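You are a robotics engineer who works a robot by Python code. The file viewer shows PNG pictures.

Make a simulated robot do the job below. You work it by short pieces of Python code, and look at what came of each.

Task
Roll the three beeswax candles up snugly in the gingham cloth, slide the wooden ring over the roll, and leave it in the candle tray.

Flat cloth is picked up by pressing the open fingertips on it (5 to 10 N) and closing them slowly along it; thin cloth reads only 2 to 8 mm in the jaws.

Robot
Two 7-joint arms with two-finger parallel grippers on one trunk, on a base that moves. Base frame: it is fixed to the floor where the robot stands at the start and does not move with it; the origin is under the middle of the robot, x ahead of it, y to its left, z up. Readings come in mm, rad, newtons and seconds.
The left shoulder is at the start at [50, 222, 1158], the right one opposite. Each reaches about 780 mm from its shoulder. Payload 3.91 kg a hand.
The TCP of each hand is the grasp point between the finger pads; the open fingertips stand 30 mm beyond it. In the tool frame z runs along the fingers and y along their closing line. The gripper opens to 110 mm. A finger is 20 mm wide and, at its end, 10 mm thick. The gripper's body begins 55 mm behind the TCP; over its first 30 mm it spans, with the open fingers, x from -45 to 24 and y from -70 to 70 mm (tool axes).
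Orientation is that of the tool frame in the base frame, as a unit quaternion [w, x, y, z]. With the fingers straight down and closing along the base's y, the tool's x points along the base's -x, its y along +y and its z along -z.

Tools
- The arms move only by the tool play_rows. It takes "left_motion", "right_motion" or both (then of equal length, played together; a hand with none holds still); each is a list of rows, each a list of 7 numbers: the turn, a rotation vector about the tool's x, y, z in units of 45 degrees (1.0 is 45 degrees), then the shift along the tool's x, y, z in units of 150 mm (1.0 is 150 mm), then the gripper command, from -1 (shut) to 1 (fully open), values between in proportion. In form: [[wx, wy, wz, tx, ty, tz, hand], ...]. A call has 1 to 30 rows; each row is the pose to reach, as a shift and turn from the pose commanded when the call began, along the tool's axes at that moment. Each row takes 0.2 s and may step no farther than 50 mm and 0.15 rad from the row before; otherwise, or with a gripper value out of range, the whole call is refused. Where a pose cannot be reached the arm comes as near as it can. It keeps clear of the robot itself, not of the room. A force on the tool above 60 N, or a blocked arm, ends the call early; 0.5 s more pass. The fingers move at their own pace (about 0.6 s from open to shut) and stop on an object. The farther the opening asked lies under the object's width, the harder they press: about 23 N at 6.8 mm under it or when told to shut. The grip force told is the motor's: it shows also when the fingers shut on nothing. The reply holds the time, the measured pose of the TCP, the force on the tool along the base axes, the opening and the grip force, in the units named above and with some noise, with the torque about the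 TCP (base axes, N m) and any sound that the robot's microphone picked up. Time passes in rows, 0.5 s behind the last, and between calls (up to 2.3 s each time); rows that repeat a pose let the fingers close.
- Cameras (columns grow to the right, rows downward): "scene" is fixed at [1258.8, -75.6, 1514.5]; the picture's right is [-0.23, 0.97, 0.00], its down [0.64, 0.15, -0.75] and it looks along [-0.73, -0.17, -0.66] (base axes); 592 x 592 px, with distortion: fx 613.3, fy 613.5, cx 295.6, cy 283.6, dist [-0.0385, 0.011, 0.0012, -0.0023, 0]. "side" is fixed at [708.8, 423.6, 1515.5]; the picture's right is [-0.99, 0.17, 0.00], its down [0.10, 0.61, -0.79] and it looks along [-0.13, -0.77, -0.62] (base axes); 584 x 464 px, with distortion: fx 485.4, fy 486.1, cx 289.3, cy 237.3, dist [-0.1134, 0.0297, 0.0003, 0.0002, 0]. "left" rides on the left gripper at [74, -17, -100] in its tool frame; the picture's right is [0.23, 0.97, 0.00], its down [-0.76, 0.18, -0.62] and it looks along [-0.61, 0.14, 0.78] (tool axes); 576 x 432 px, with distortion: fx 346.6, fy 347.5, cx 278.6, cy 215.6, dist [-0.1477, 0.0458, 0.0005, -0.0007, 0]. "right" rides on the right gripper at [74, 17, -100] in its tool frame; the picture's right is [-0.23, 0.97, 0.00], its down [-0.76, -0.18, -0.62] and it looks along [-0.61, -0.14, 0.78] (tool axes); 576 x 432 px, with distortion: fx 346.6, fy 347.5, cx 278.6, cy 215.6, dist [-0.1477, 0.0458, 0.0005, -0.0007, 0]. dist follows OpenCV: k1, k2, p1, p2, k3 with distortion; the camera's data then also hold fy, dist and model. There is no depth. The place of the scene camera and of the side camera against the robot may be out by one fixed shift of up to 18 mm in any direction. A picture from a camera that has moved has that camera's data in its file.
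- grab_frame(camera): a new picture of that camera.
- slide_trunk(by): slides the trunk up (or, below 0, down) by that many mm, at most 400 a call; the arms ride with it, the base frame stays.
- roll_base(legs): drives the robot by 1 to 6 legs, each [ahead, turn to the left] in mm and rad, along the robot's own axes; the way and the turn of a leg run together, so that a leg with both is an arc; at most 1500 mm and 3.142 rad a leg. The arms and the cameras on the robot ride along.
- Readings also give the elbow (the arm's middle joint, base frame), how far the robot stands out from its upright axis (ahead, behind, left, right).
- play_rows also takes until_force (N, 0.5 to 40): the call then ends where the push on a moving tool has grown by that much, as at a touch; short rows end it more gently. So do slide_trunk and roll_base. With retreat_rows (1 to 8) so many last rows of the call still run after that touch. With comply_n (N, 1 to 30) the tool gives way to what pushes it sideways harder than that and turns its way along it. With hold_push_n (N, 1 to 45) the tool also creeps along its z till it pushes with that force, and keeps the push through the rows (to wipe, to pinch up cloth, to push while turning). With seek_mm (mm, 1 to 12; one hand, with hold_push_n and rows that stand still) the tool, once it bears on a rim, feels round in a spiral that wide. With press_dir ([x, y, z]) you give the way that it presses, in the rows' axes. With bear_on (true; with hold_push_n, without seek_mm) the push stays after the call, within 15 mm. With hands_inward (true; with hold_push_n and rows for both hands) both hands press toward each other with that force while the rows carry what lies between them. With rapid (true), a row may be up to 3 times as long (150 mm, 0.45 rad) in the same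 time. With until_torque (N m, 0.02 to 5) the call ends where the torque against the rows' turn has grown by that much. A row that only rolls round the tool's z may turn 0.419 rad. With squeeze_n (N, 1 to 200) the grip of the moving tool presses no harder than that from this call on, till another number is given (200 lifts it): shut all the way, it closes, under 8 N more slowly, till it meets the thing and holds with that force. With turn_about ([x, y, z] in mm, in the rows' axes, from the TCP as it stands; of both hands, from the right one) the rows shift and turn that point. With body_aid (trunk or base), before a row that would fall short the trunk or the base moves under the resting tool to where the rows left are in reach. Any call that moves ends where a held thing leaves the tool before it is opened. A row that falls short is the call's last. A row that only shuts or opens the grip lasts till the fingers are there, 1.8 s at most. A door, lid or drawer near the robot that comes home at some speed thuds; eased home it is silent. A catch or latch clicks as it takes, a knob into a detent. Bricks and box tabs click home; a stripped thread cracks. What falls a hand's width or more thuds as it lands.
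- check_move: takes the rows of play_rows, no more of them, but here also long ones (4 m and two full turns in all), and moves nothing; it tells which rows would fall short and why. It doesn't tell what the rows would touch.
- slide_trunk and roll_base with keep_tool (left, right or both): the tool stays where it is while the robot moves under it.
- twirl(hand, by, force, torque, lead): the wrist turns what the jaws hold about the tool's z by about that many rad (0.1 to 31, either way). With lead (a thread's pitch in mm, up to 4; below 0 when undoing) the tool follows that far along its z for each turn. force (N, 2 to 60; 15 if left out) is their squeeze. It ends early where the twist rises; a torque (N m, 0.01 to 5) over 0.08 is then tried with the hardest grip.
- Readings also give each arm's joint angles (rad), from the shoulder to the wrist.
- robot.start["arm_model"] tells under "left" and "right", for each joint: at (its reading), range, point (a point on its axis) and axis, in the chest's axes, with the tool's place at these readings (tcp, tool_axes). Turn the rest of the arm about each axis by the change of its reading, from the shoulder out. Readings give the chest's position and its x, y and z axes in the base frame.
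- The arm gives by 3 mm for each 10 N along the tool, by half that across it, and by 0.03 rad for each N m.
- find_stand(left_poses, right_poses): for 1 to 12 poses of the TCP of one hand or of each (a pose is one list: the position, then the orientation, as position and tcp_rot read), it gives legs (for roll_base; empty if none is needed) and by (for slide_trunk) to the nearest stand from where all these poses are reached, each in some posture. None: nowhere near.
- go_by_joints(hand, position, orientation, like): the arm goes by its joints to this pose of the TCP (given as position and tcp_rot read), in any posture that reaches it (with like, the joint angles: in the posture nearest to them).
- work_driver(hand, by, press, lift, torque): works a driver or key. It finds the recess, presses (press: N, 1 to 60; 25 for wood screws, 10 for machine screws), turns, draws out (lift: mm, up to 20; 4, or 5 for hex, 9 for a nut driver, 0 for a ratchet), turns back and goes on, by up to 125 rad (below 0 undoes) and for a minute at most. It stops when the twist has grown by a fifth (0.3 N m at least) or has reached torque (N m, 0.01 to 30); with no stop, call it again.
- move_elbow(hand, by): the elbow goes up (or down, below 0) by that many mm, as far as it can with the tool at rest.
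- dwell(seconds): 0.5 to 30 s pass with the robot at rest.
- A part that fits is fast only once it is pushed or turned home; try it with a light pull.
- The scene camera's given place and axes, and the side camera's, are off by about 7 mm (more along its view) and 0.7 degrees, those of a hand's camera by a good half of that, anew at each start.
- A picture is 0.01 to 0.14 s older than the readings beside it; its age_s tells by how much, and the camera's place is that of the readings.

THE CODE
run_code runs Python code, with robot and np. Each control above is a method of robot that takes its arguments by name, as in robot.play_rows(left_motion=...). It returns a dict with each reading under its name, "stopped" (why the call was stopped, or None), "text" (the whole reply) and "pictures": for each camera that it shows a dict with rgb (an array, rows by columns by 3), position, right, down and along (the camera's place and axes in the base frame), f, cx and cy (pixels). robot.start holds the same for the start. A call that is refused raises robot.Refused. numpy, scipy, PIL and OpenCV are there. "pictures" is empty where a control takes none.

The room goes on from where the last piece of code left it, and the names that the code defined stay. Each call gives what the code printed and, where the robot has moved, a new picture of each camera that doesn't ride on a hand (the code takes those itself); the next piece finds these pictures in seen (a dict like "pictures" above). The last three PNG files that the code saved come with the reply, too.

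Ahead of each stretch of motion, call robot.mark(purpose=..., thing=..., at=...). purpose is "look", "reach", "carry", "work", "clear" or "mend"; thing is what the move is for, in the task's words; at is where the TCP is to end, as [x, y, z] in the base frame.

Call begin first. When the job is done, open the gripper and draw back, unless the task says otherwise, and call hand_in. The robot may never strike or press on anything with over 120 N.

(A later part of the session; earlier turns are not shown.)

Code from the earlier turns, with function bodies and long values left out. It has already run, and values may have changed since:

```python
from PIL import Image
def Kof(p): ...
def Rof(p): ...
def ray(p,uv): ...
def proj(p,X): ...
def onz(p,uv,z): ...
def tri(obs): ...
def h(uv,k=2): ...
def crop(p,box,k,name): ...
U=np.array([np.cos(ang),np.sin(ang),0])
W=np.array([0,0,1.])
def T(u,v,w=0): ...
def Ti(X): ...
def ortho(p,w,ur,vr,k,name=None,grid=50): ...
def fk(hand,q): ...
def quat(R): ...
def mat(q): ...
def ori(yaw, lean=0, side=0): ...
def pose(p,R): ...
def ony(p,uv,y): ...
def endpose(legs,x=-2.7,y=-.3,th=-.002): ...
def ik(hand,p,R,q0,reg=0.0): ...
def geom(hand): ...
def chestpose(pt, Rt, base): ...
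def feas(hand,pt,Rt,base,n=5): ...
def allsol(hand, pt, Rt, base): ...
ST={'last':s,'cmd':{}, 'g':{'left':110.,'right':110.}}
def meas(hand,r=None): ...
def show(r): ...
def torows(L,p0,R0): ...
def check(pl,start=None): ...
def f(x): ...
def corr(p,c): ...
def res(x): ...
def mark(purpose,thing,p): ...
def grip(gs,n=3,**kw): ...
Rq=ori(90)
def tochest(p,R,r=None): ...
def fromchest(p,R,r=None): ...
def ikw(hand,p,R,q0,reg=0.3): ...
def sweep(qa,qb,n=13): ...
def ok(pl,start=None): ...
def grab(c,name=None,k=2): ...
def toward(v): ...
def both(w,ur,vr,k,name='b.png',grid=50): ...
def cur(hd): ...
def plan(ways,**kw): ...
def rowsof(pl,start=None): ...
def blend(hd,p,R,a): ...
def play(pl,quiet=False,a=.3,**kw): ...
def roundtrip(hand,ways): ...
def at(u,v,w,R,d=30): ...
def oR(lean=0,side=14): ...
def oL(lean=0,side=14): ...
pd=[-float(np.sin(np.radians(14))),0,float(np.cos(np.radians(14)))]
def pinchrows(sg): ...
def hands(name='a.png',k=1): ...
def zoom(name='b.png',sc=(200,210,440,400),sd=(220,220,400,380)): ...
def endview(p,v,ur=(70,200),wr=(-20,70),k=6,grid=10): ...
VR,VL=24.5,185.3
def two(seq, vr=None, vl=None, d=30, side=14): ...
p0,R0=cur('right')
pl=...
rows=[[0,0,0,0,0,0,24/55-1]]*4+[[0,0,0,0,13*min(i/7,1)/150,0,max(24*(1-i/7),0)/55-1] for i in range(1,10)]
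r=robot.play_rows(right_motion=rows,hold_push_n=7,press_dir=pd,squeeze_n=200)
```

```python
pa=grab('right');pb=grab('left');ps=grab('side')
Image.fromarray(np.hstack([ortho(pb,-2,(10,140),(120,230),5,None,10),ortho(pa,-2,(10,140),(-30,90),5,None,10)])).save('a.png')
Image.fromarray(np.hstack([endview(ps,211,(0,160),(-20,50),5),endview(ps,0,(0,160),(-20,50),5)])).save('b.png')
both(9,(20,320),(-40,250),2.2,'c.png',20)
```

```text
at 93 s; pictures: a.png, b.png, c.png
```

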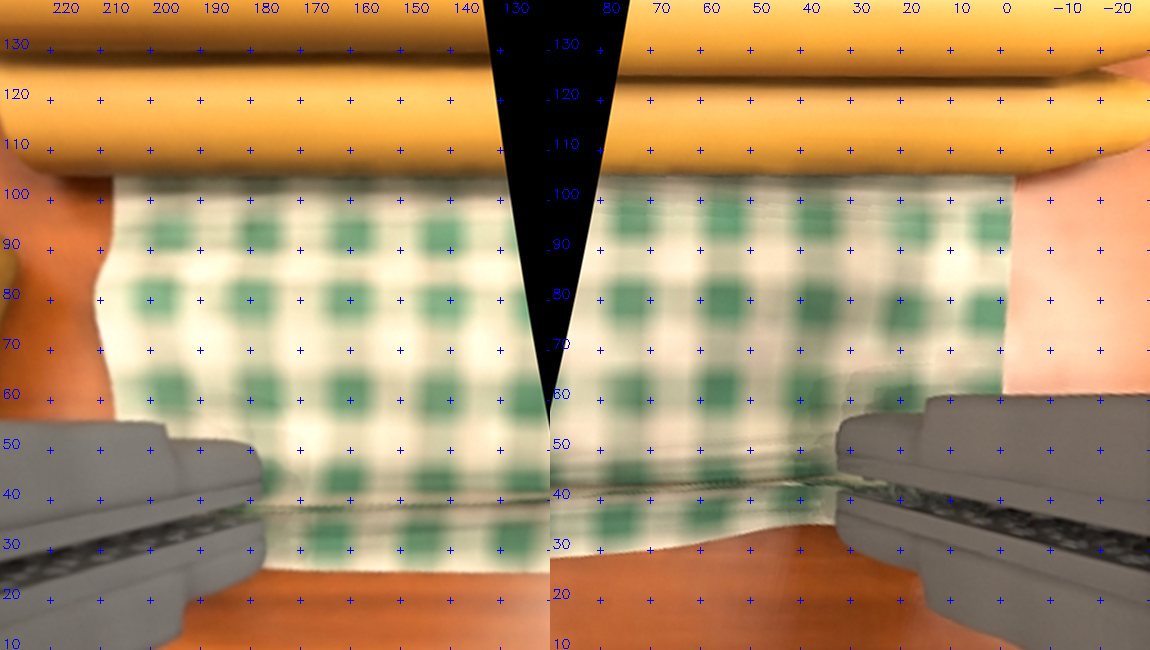

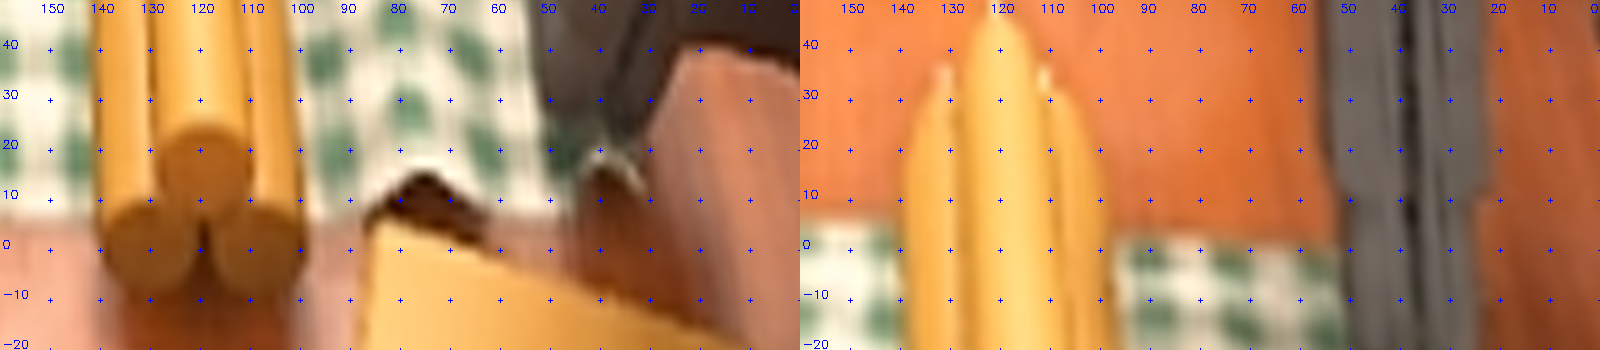

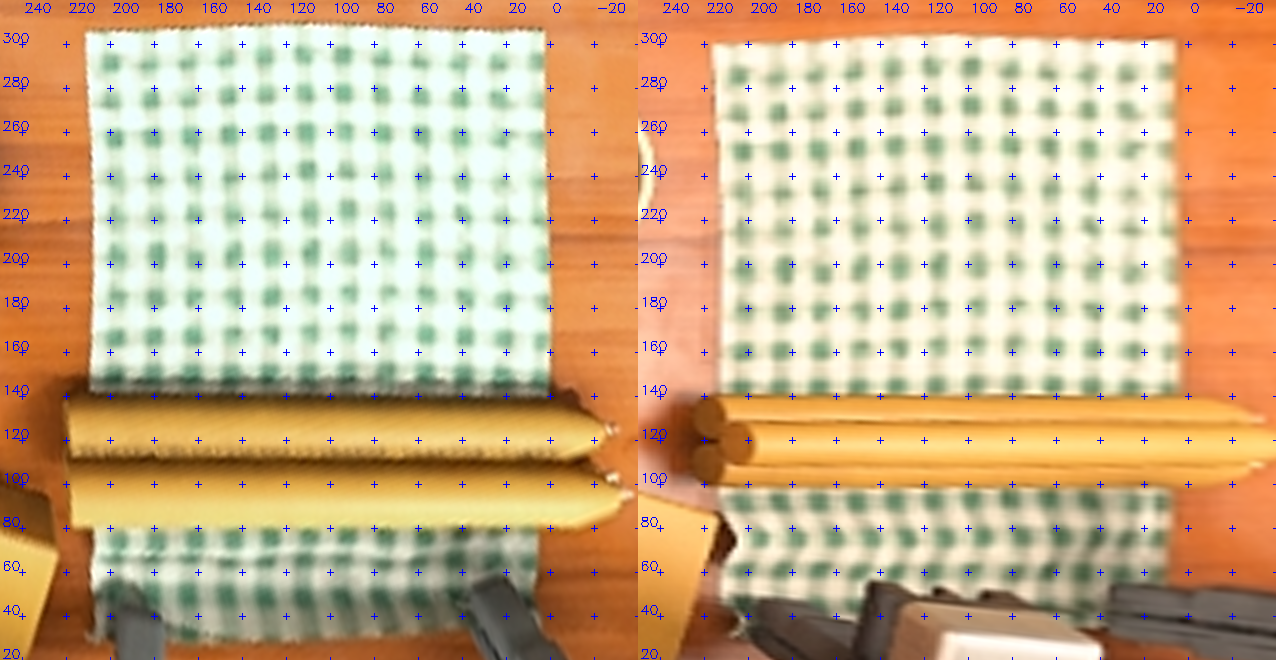

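```python
def invol(L,phi,c1=(110.5,8.5),c2=(120.7,25.8),r=11.3,face=120.):
    f=np.radians(phi);t=np.array([-np.cos(f),np.sin(f)]);n=np.array([-np.sin(f),-np.cos(f)])
    if phi<=face: return np.array(c1)+r*n+(L-r*f)*t
    return np.array(c2)+r*n+(L-r*f-20)*t
ST['C']['right']=(meas('right')[0]-2*W+1*U,meas('right')[1]);ST['C']['left']=meas('left')
ph=[15,35,60,90,120,145,172];lnR=[0,0,0,8,24,34,40];lnL=[-12,-8,-2,8,24,34,40]
ways={'right':[(at(invol(66,f)[0],VR+.7,invol(66,f)[1],oR(l)),oR(l),0,1.8) for f,l in zip(ph,lnR)],
      'left':[(at(invol(75,f)[0],VL,invol(75,f)[1],oL(l)),oL(l),0,1.8) for f,l in zip(ph,lnL)]}
print([invol(66,f) for f in ph])
pl=plan(ways,sm=1.5)
if ok(pl):
    mark('work','gingham cloth, folded over the candles',ways['right'][-1][0])
    r=play(pl);hands(k=1.4);zoom()
    ps=grab('side');Image.fromarray(np.hstack([endview(ps,219,k=6),endview(ps,210,k=6)])).save('c.png')
```

```text
[array([46.68, 13.9 ]), array([55.61, 33.14]), array([73.63, 49.76]), array([99.2 , 56.75]), array([121.88,  50.81]), array([128.47,  45.04]), array([131.09,  38.67])]
15 rows: every row is in reach
t 95.9 stopped: None
left uvw [157.67 192.34  65.7 ] tip [139.08 184.96  43.34] z [-0.62 -0.25 -0.75] x [ 0.16 -0.97  0.19] F [ 0.82 -1.39  0.6 ] Tq [-0.02 -0.   -0.02] w 2.0 gf 23.3 q [1.609, 0.248, -1.941, 0.935, -0.707, 1.705, -0.874]
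right uvw [150.2   17.45  60.2 ] tip [131.48  24.86  37.96] z [-0.62  0.25 -0.74] x [0.16 0.97 0.19] F [ 0.11  1.23 -0.4 ] Tq [ 0.04 -0.03 -0.05] w 2.0 gf 23.2 q [1.4, 0.351, -1.504, 1.012, -1.065, 1.859, -0.745]
{"left joints allow a turn about the tool's z of": [2.269, -4.014], "right joints allow a turn about the tool's z of": [4.014, -2.269], 'chest position': [148.6, -111.9, 1157.9], 'stops so far': 1}
at 96 s; pictures: scene, side, a.png, b.png, c.png
```

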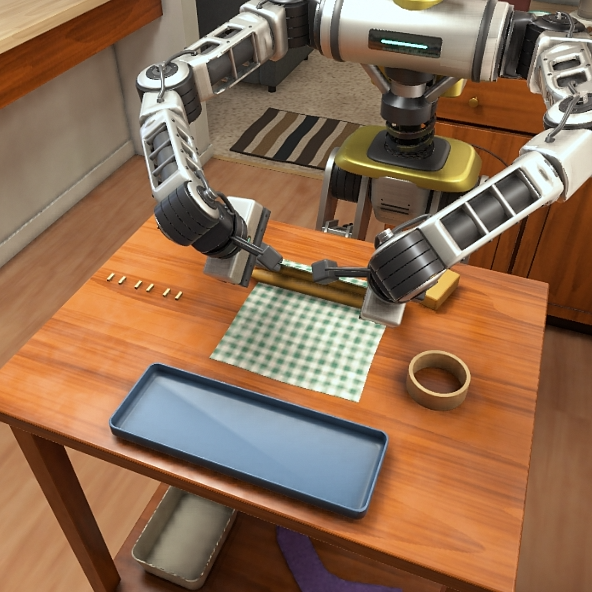

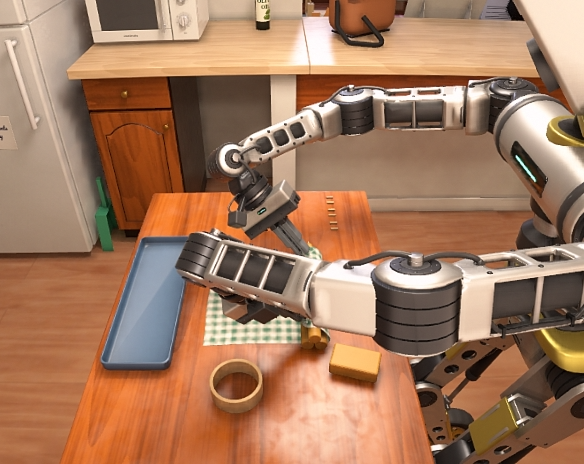

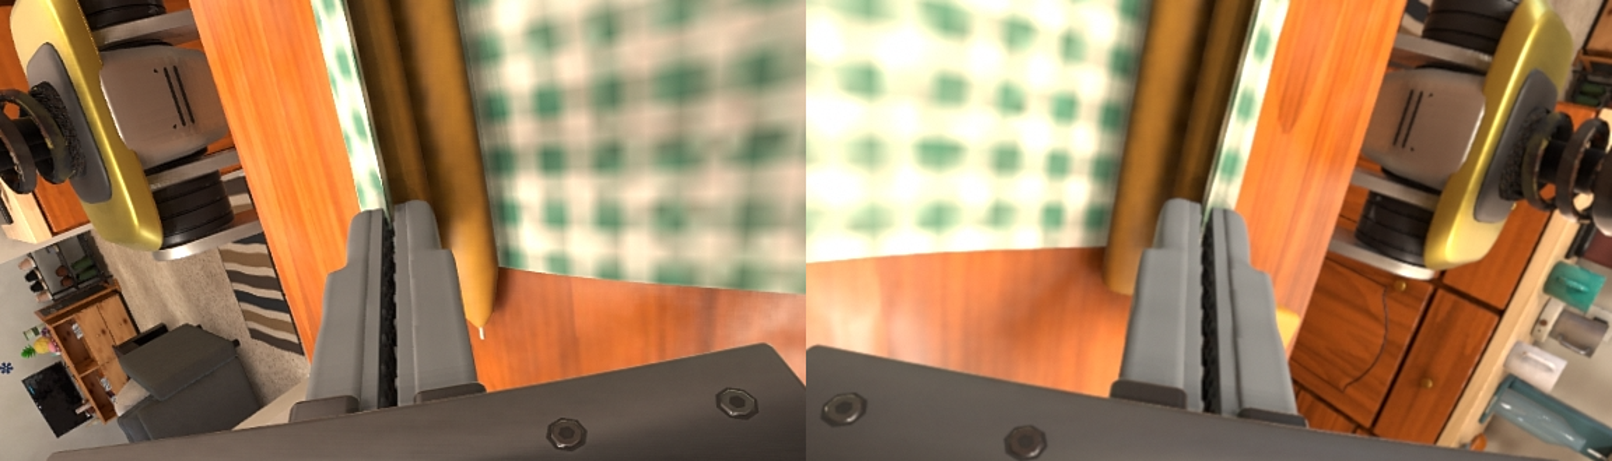

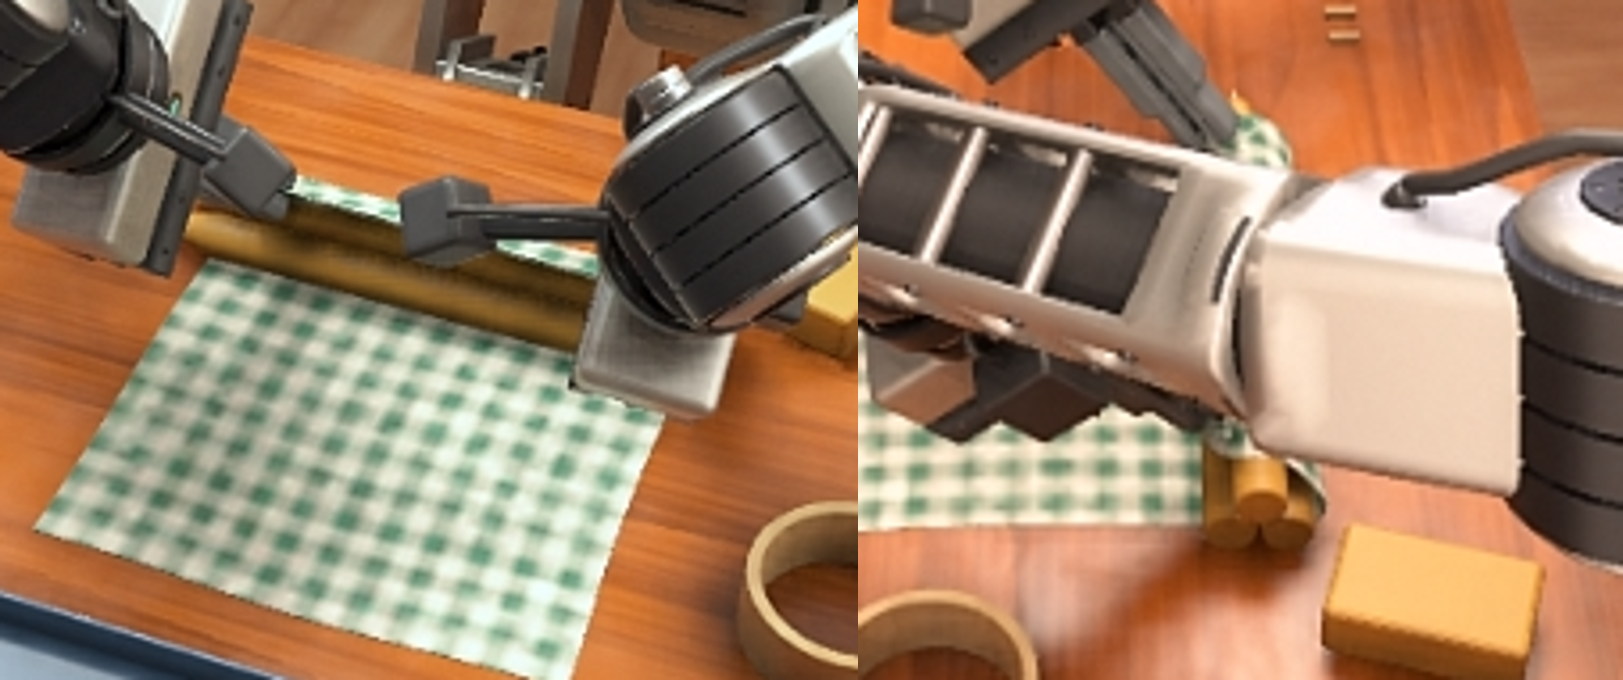

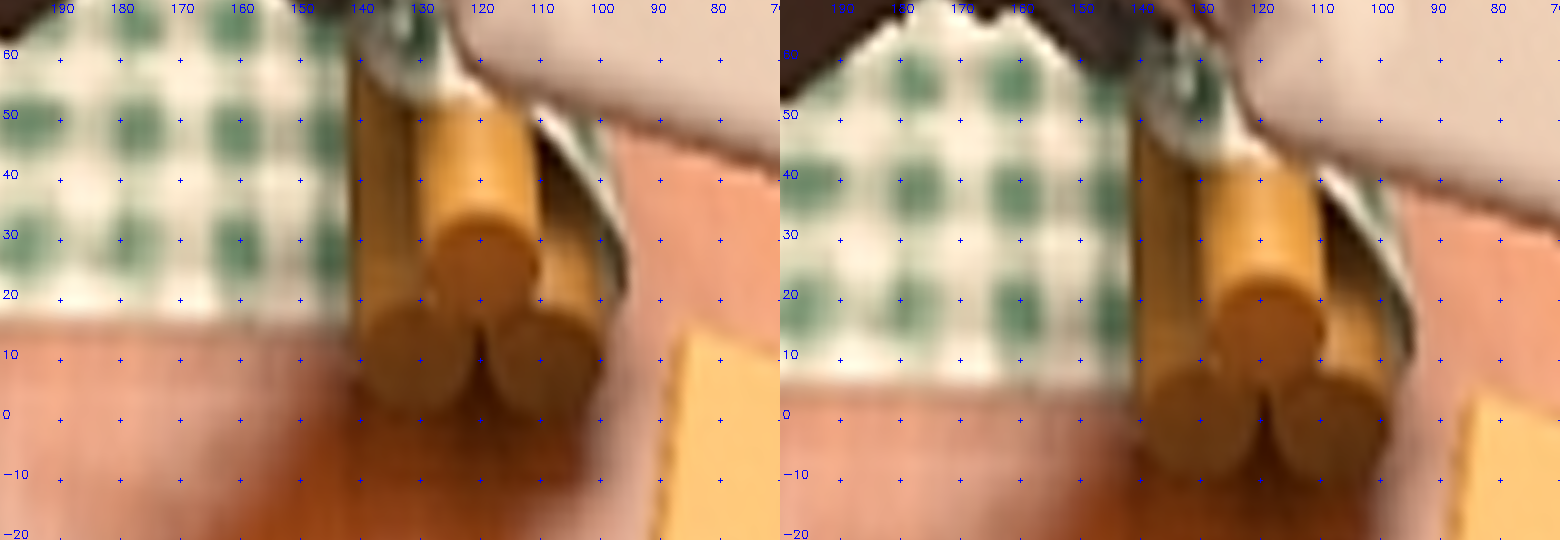

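```python
def pr_(u,w,l,g,n,side=14): return (at(u,VR+.5,w,oR(l,side)),oR(l,side),g,n)
def pl__(u,w,l,g,n,side=14): return (at(u,VL,w,oL(l,side)),oL(l,side),g,n)
ways={'right':[pr_(133.5,36.5,40,0,1.5),pr_(138,34,38,12,2),pr_(152,27,32,14,2.5),pr_(172,26,22,16,2),pr_(215,34,8,24,2),pr_(240,30,3,30,1.5)],
      'left':[pl__(142,38.5,40,0,1.5),pl__(145,35,38,12,2),pl__(155,27,32,14,2.5),pl__(172,26,22,16,2),pl__(215,34,8,24,2),pl__(240,30,3,30,1.5)]}
pl=plan(ways,sm=1.2)
if ok(pl):
    mark('clear','gingham cloth',ways['right'][-1][0])
    r=play(pl);hands(k=1.4);zoom()
    ps=grab('side');Image.fromarray(np.hstack([endview(ps,219,k=6),endview(ps,210,k=6)])).save('c.png')
```

```text
13 rows: every row is in reach
t 99.3 stopped: None
left uvw [242.13 194.47  61.4 ] tip [240.67 187.26  32.32] z [-0.05 -0.24 -0.97] x [ 0.01 -0.97  0.24] F [-0.17 -0.23  0.5 ] Tq [0.01 0.02 0.  ] w 30.5 gf 0.1 q [1.74, 0.326, -1.997, 1.15, -1.035, 1.183, -0.888]
right uvw [240.58  16.65  59.2 ] tip [238.96  23.88  30.13] z [-0.05  0.24 -0.97] x [0.02 0.97 0.24] F [ 0.02 -0.1   0.3 ] Tq [ 0.02  0.   -0.01] w 30.6 gf 0.0 q [1.48, 0.422, -1.513, 1.173, -1.44, 1.435, -0.831]
{"left joints allow a turn about the tool's z of": [2.094, -4.189], "right joints allow a turn about the tool's z of": [3.84, -2.094], 'chest position': [149.9, -110.9, 1156.7], 'stops so far': 1}
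at 99 s; pictures: scene, side, a.png, b.png, c.png
```

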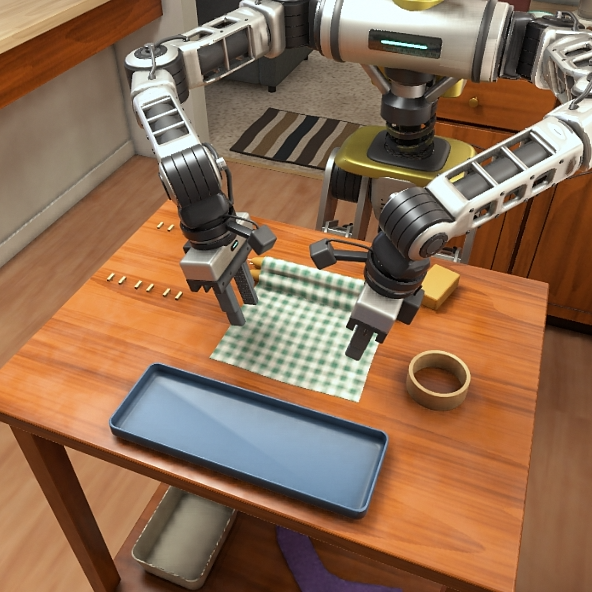

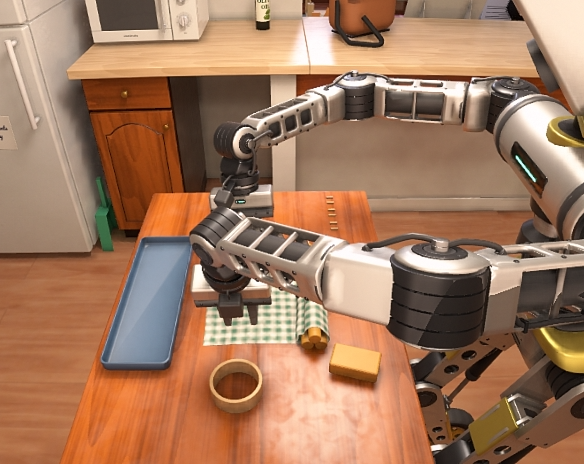

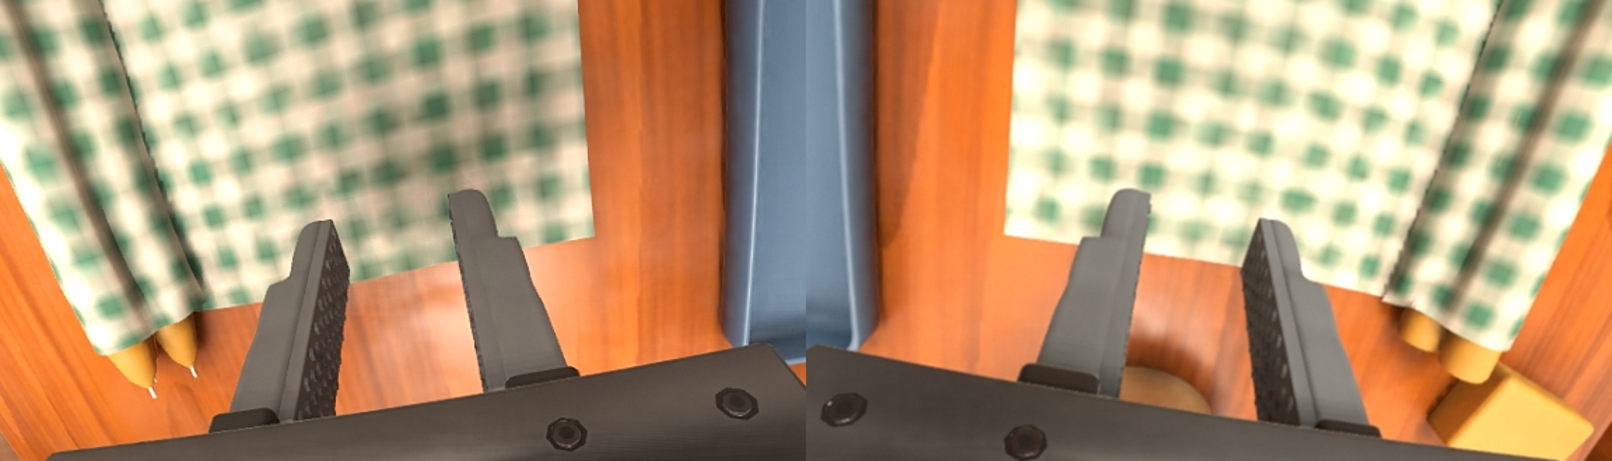

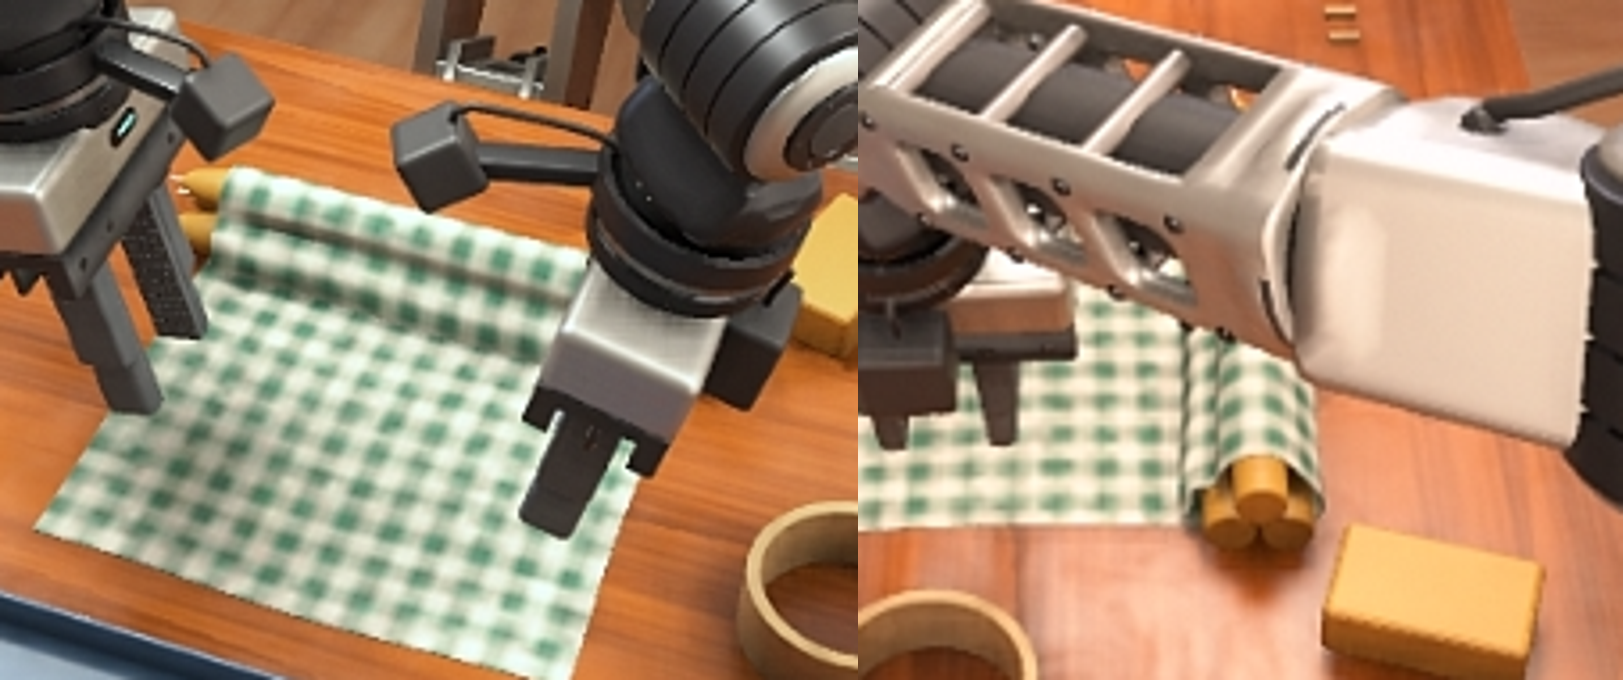

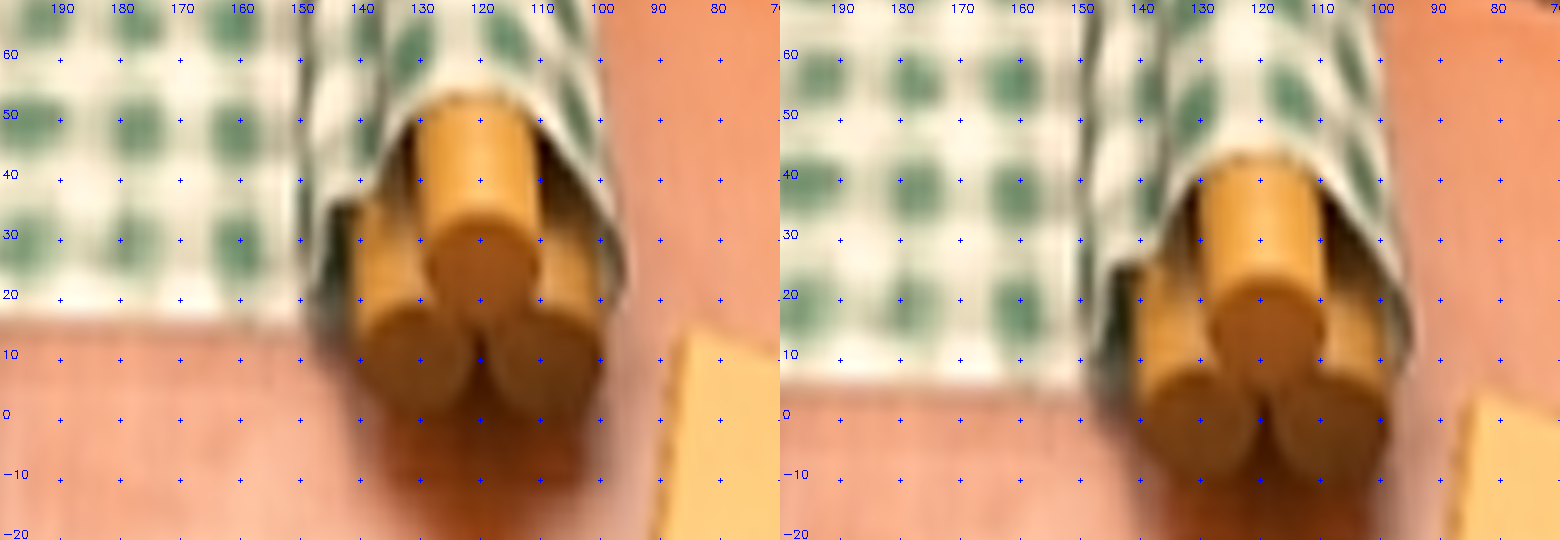

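```python
pa=grab('right');pb=grab('left')
Image.fromarray(np.hstack([ortho(pb,-2,(230,360),(140,240),5,None,10),ortho(pa,-2,(230,360),(-20,80),5,None,10)])).save('a.png')
```

```text
at 99 s; pictures: a.png
```

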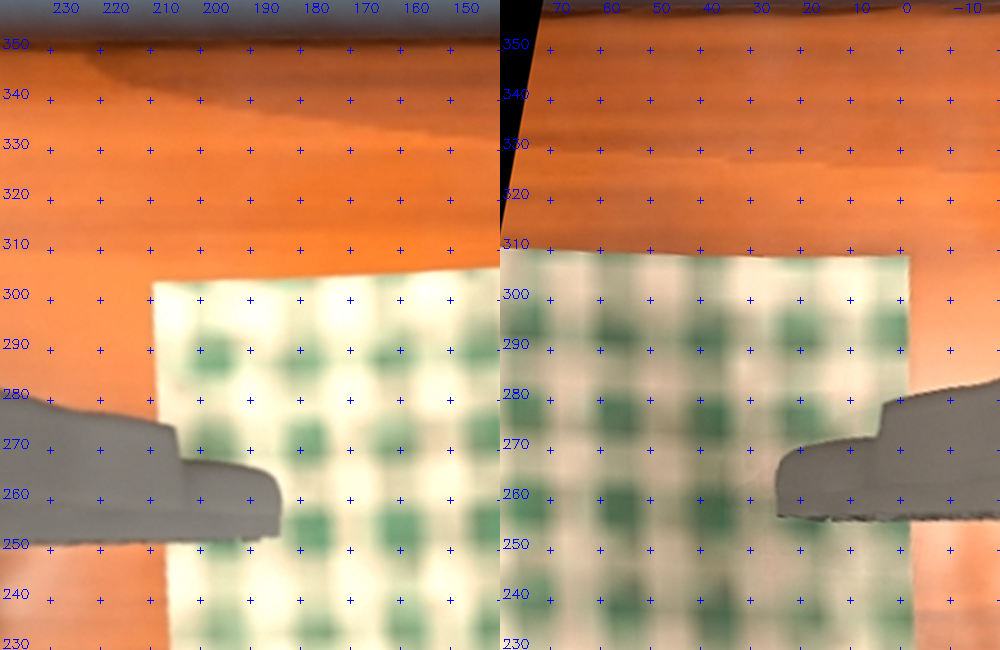

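```python
ways=two([(275,24,0,30,1.5),(284,14,0,30,1.2),(284,3.5,0,30,1.5)],vr=25,vl=184)
pl=plan(ways,sm=1.2)
if ok(pl):
    mark('reach','far edge of the gingham cloth',ways['right'][-1][0])
    r=play(pl)
    mark('work','far edge of the gingham cloth',at(268,25,0,oR()))
    def pinchrows(sg): return [[0,0,0,0,0,0,30/55-1]]*4+[[0,0,0,0,sg*16.5*min(i/8,1)/150,0,max(30*(1-i/8),0)/55-1] for i in range(1,11)]
    r=robot.play_rows(left_motion=pinchrows(1),right_motion=pinchrows(-1),hold_push_n=7,press_dir=pd,squeeze_n=200);ST['last']=r;show(r)
    ST['g']={'left':0,'right':0}
    hands(k=1.4);zoom()
```

```text
6 rows: every row is in reach
t 100.9 stopped: None
left uvw [284.58 190.91  33.3 ] tip [284.7  183.74   4.17] z [ 0.   -0.24 -0.97] x [-0.   -0.97  0.24] F [-0.    1.32  0.1 ] Tq [-0.    0.01 -0.04] w 30.5 gf 0.1 q [1.634, 0.211, -1.974, 0.876, -1.052, 1.178, -1.026]
right uvw [282.81  17.1   31.9 ] tip [282.85  24.29   2.77] z [ 0.    0.24 -0.97] x [0.   0.97 0.24] F [0.78 0.22 0.7 ] Tq [ 0.01  0.02 -0.01] w 30.6 gf 0.0 q [1.442, 0.304, -1.518, 0.913, -1.477, 1.368, -0.988]
{"left joints allow a turn about the tool's z of": [1.92, -4.189], "right joints allow a turn about the tool's z of": [4.014, -1.92], 'chest position': [149.9, -111.0, 1156.7], 'stops so far': 1}
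t 104.0 stopped: None
left uvw [269.12 190.75  28.4 ] tip [269.48 183.39  -0.68] z [ 0.01 -0.25 -0.97] x [ 0.   -0.97  0.25] F [1.81 0.08 8.  ] Tq [ 0.05 -0.02  0.  ] w 7.5 gf 8.6 q [1.651, 0.267, -1.99, 1.012, -1.08, 1.121, -0.956]
right uvw [266.98  18.    28.7 ] tip [267.23  25.32  -0.39] z [ 0.01  0.24 -0.97] x [-0.    0.97  0.24] F [1.48 0.23 5.9 ] Tq [ 0.03 -0.06 -0.02] w 6.8 gf 16.4 q [1.431, 0.363, -1.525, 1.04, -1.491, 1.344, -0.92]
{"left joints allow a turn about the tool's z of": [2.094, -4.189], "right joints allow a turn about the tool's z of": [3.84, -2.094], 'chest position': [149.3, -111.4, 1157.7], 'stops so far': 1}
at 104 s; pictures: scene, side, a.png, b.png
```

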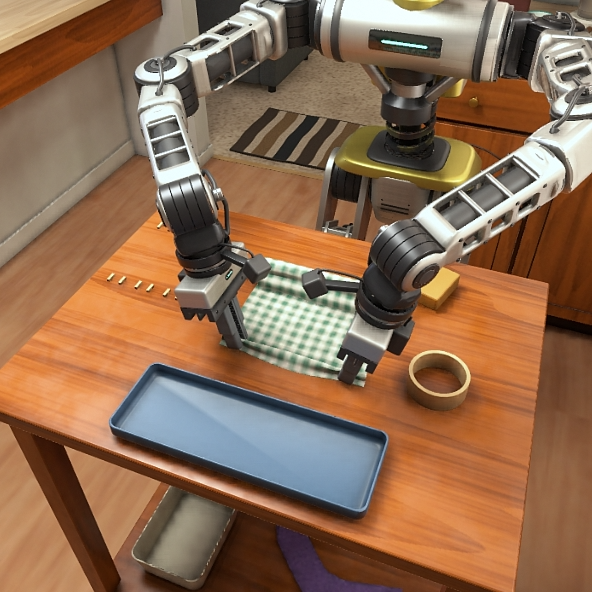

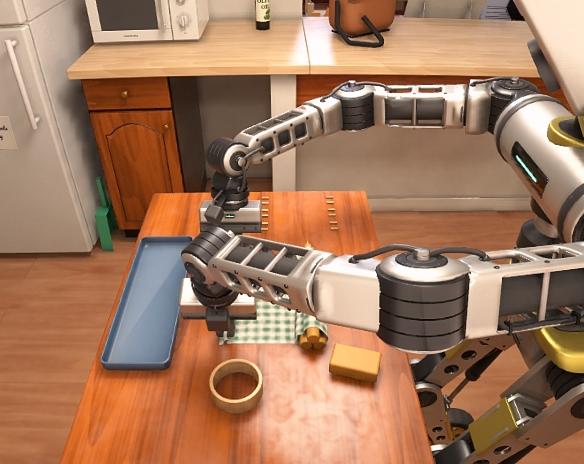

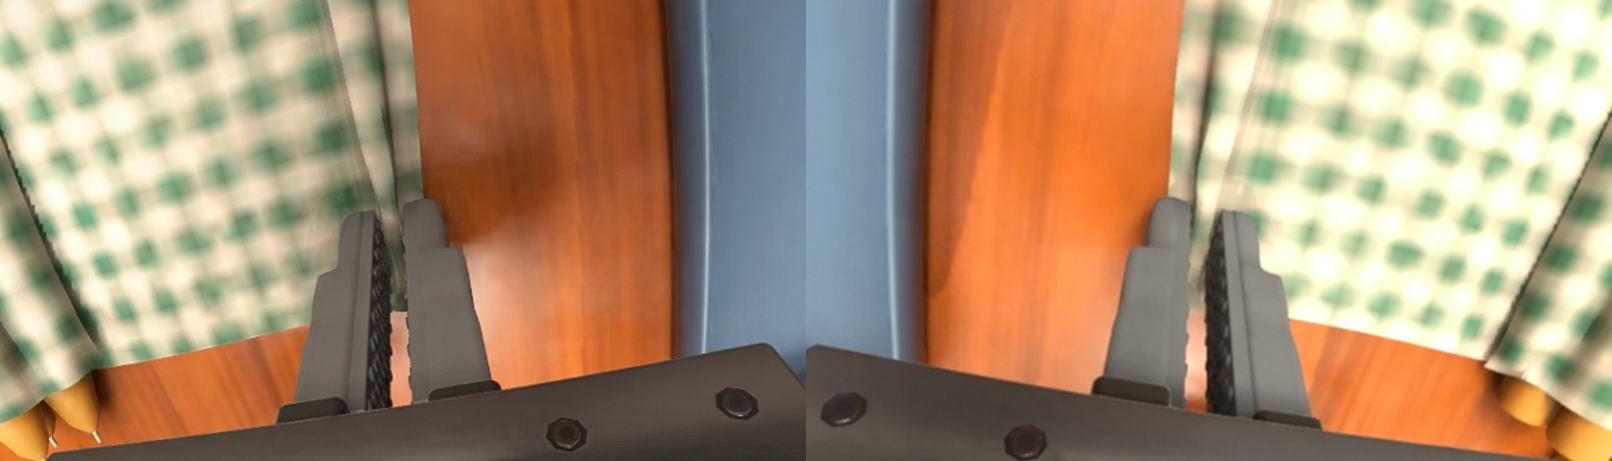

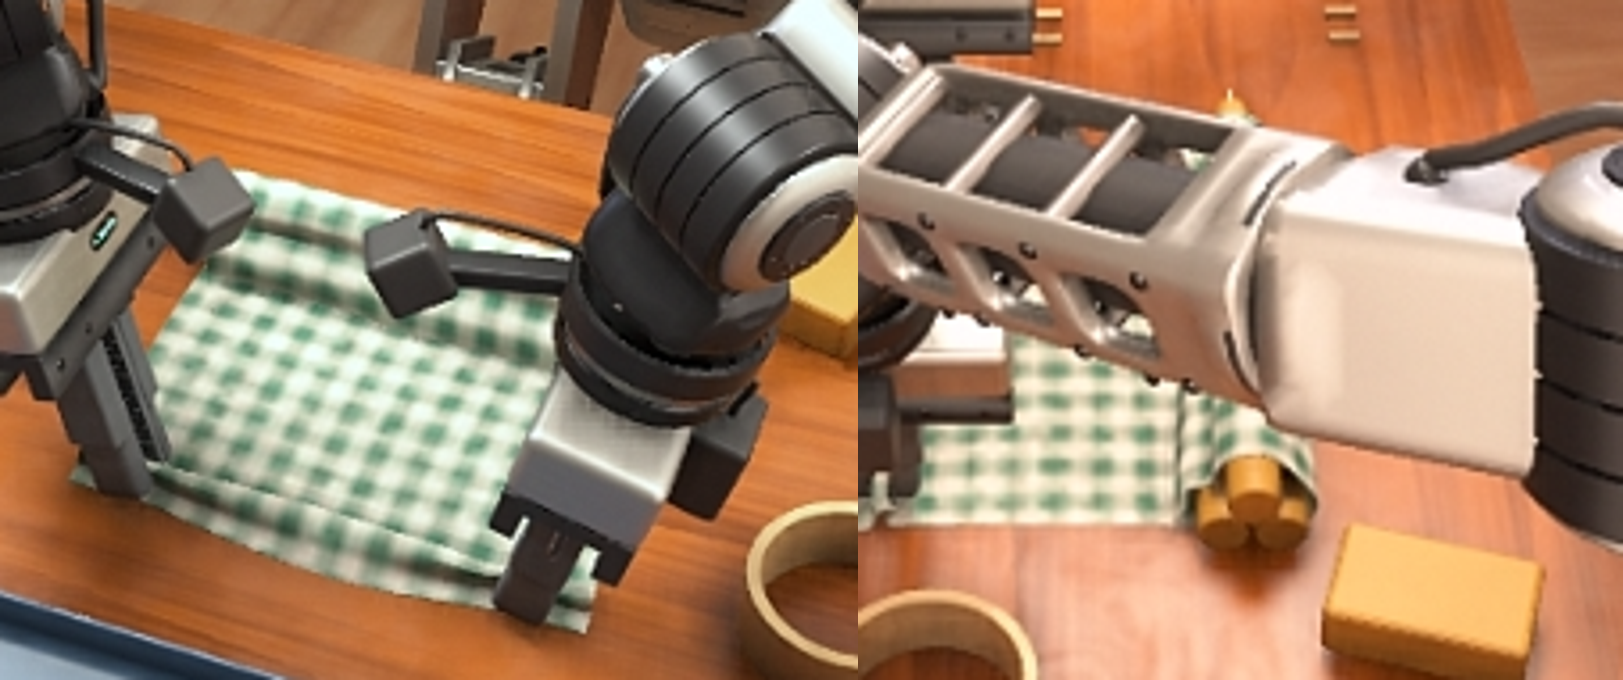

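```python
r=grip({'left':0,'right':0},2)
hands(k=1.4)
ps=grab('side');Image.fromarray(np.hstack([endview(ps,219,k=6),endview(ps,210,(200,330),k=6)])).save('c.png')
```

```text
t 104.5 stopped: None
left uvw [269.12 190.75  28.5 ] tip [269.48 183.39  -0.58] z [ 0.01 -0.25 -0.97] x [ 0.   -0.97  0.25] F [1.6  0.15 7.7 ] Tq [ 0.07 -0.03 -0.01] w 7.5 gf 8.7 q [1.651, 0.267, -1.988, 1.012, -1.08, 1.121, -0.956]
right uvw [266.98  18.    28.7 ] tip [267.23  25.32  -0.39] z [ 0.01  0.24 -0.97] x [-0.    0.97  0.24] F [0.46 1.59 6.3 ] Tq [ 0.04 -0.04  0.02] w 6.8 gf 16.6 q [1.431, 0.363, -1.525, 1.038, -1.491, 1.344, -0.922]
{"left joints allow a turn about the tool's z of": [2.094, -4.189], "right joints allow a turn about the tool's z of": [3.84, -2.094], 'chest position': [149.3, -111.4, 1157.8], 'stops so far': 1}
at 105 s; pictures: scene, side, a.png, c.png
```

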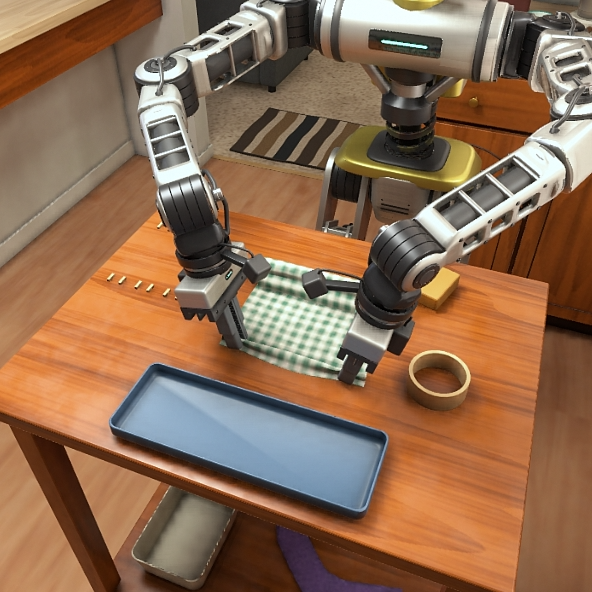

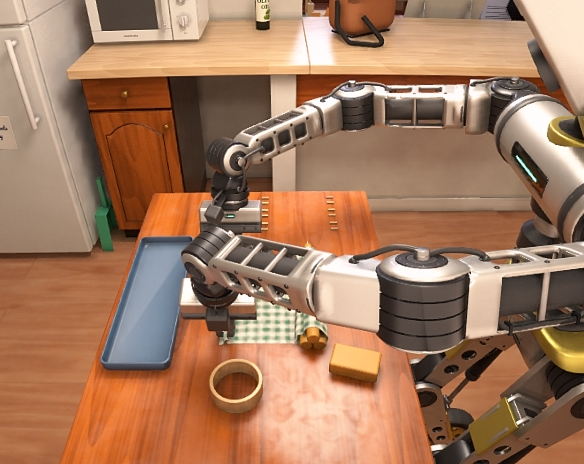

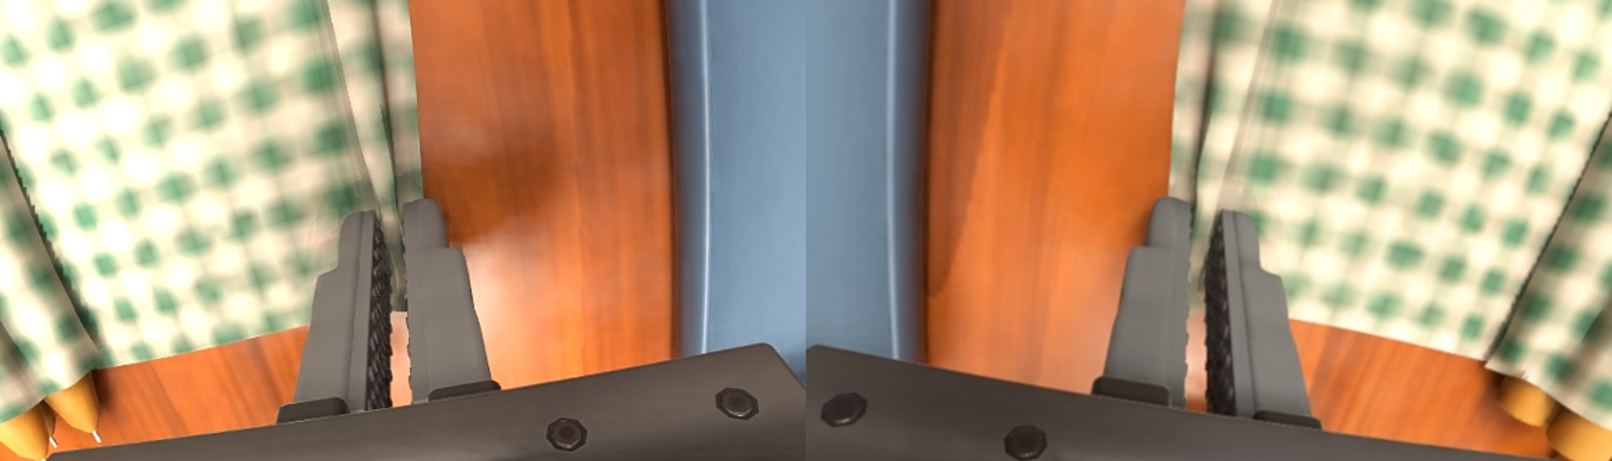

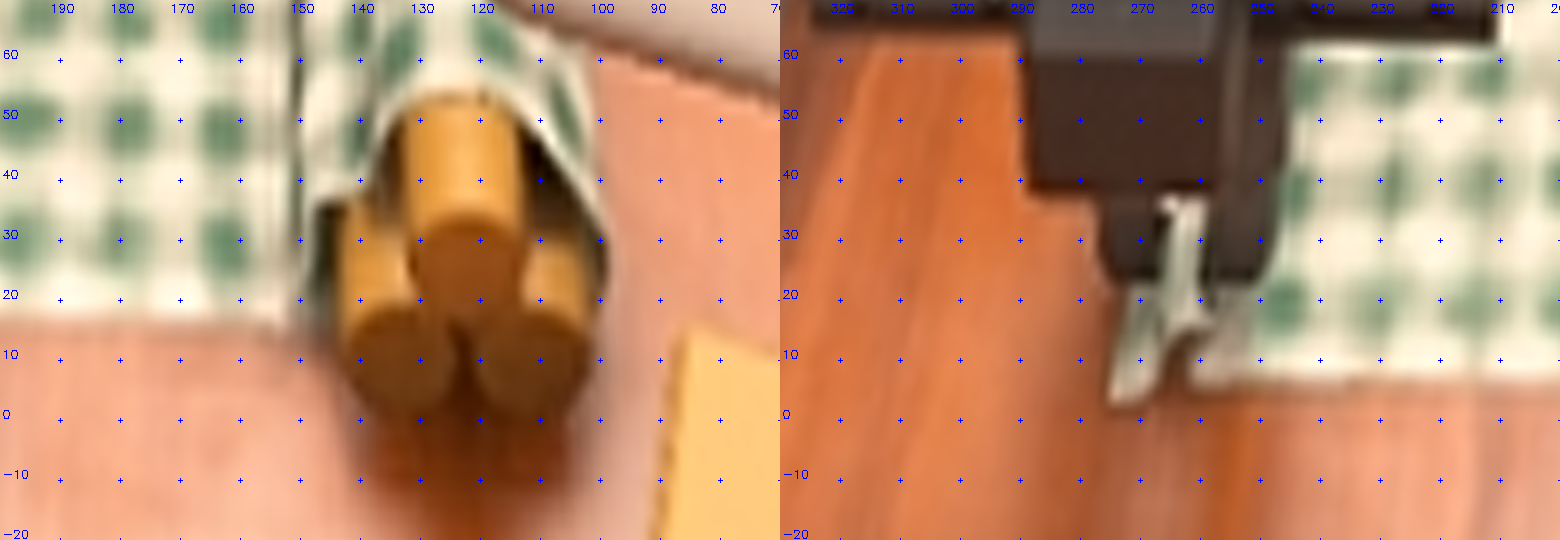

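```python
def invol2(L,phi,c1=(134,8.5),c2=(123.5,25.8),r=13.):
    f=np.radians(phi);t=np.array([np.cos(f),np.sin(f)]);n=np.array([np.sin(f),-np.cos(f)])
    if phi<=120: return np.array(c1)+r*n+(L-r*f)*t
    return np.array(c2)+r*n+(L-r*f-20)*t
ST['C']={hd:(meas(hd)[0]-2*W-.6*U,meas(hd)[1]) for hd in('left','right')}
ph=[7,22,45,70,95,120,145,170];ln=[0,0,0,0,-4,-10,-14,-15];Ls=[133,131,130,130,130,131,131,131]
seq=[(*invol2(L,f),l,0,2) for f,l,L in zip(ph,ln,Ls)];print(np.array(seq)[:,:2])
ways=two(seq,vr=25.3,vl=183.5)
pl=plan(ways,v=28,sm=1.5)
if ok(pl):
    mark('work','gingham cloth, wound over the candles',ways['right'][-1][0])
    r=play(pl);hands(k=1.4);zoom()
    ps=grab('side');Image.fromarray(np.hstack([endview(ps,219,(40,170),k=6),endview(ps,210,(40,170),k=6)])).save('c.png')
```

```text
[[266.02  11.61]
 [255.7   43.65]
 [227.9   84.01]
 [185.25 111.29]
 [137.5  117.67]
 [ 93.37 104.87]
 [ 66.98  81.25]
 [ 54.43  51.18]]
18 rows: every row is in reach
t 108.7 stopped: None
left uvw [ 46.7  191.48  79.6 ] tip [ 53.98 184.46  51.36] z [ 0.24 -0.23 -0.94] x [-0.06 -0.97  0.23] F [-1.05  0.24  0.  ] Tq [ 0.01 -0.04  0.01] w 7.5 gf 8.0 q [2.084, 0.595, -2.168, 2.314, -1.756, 0.86, 0.138]
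right uvw [46.15 16.34 78.3 ] tip [53.28 23.55 50.07] z [ 0.24  0.24 -0.94] x [-0.06  0.97  0.23] F [0.05 0.31 0.  ] Tq [ 0.03  0.02 -0.01] w 6.7 gf 16.0 q [1.494, 0.841, -1.564, 2.34, -1.874, 1.311, -0.072]
{"left joints allow a turn about the tool's z of": [3.142, -2.967], "right joints allow a turn about the tool's z of": [3.142, -2.967], 'chest position': [149.4, -112.6, 1159.2], 'stops so far': 1}
at 109 s; pictures: scene, side, a.png, b.png, c.png
```

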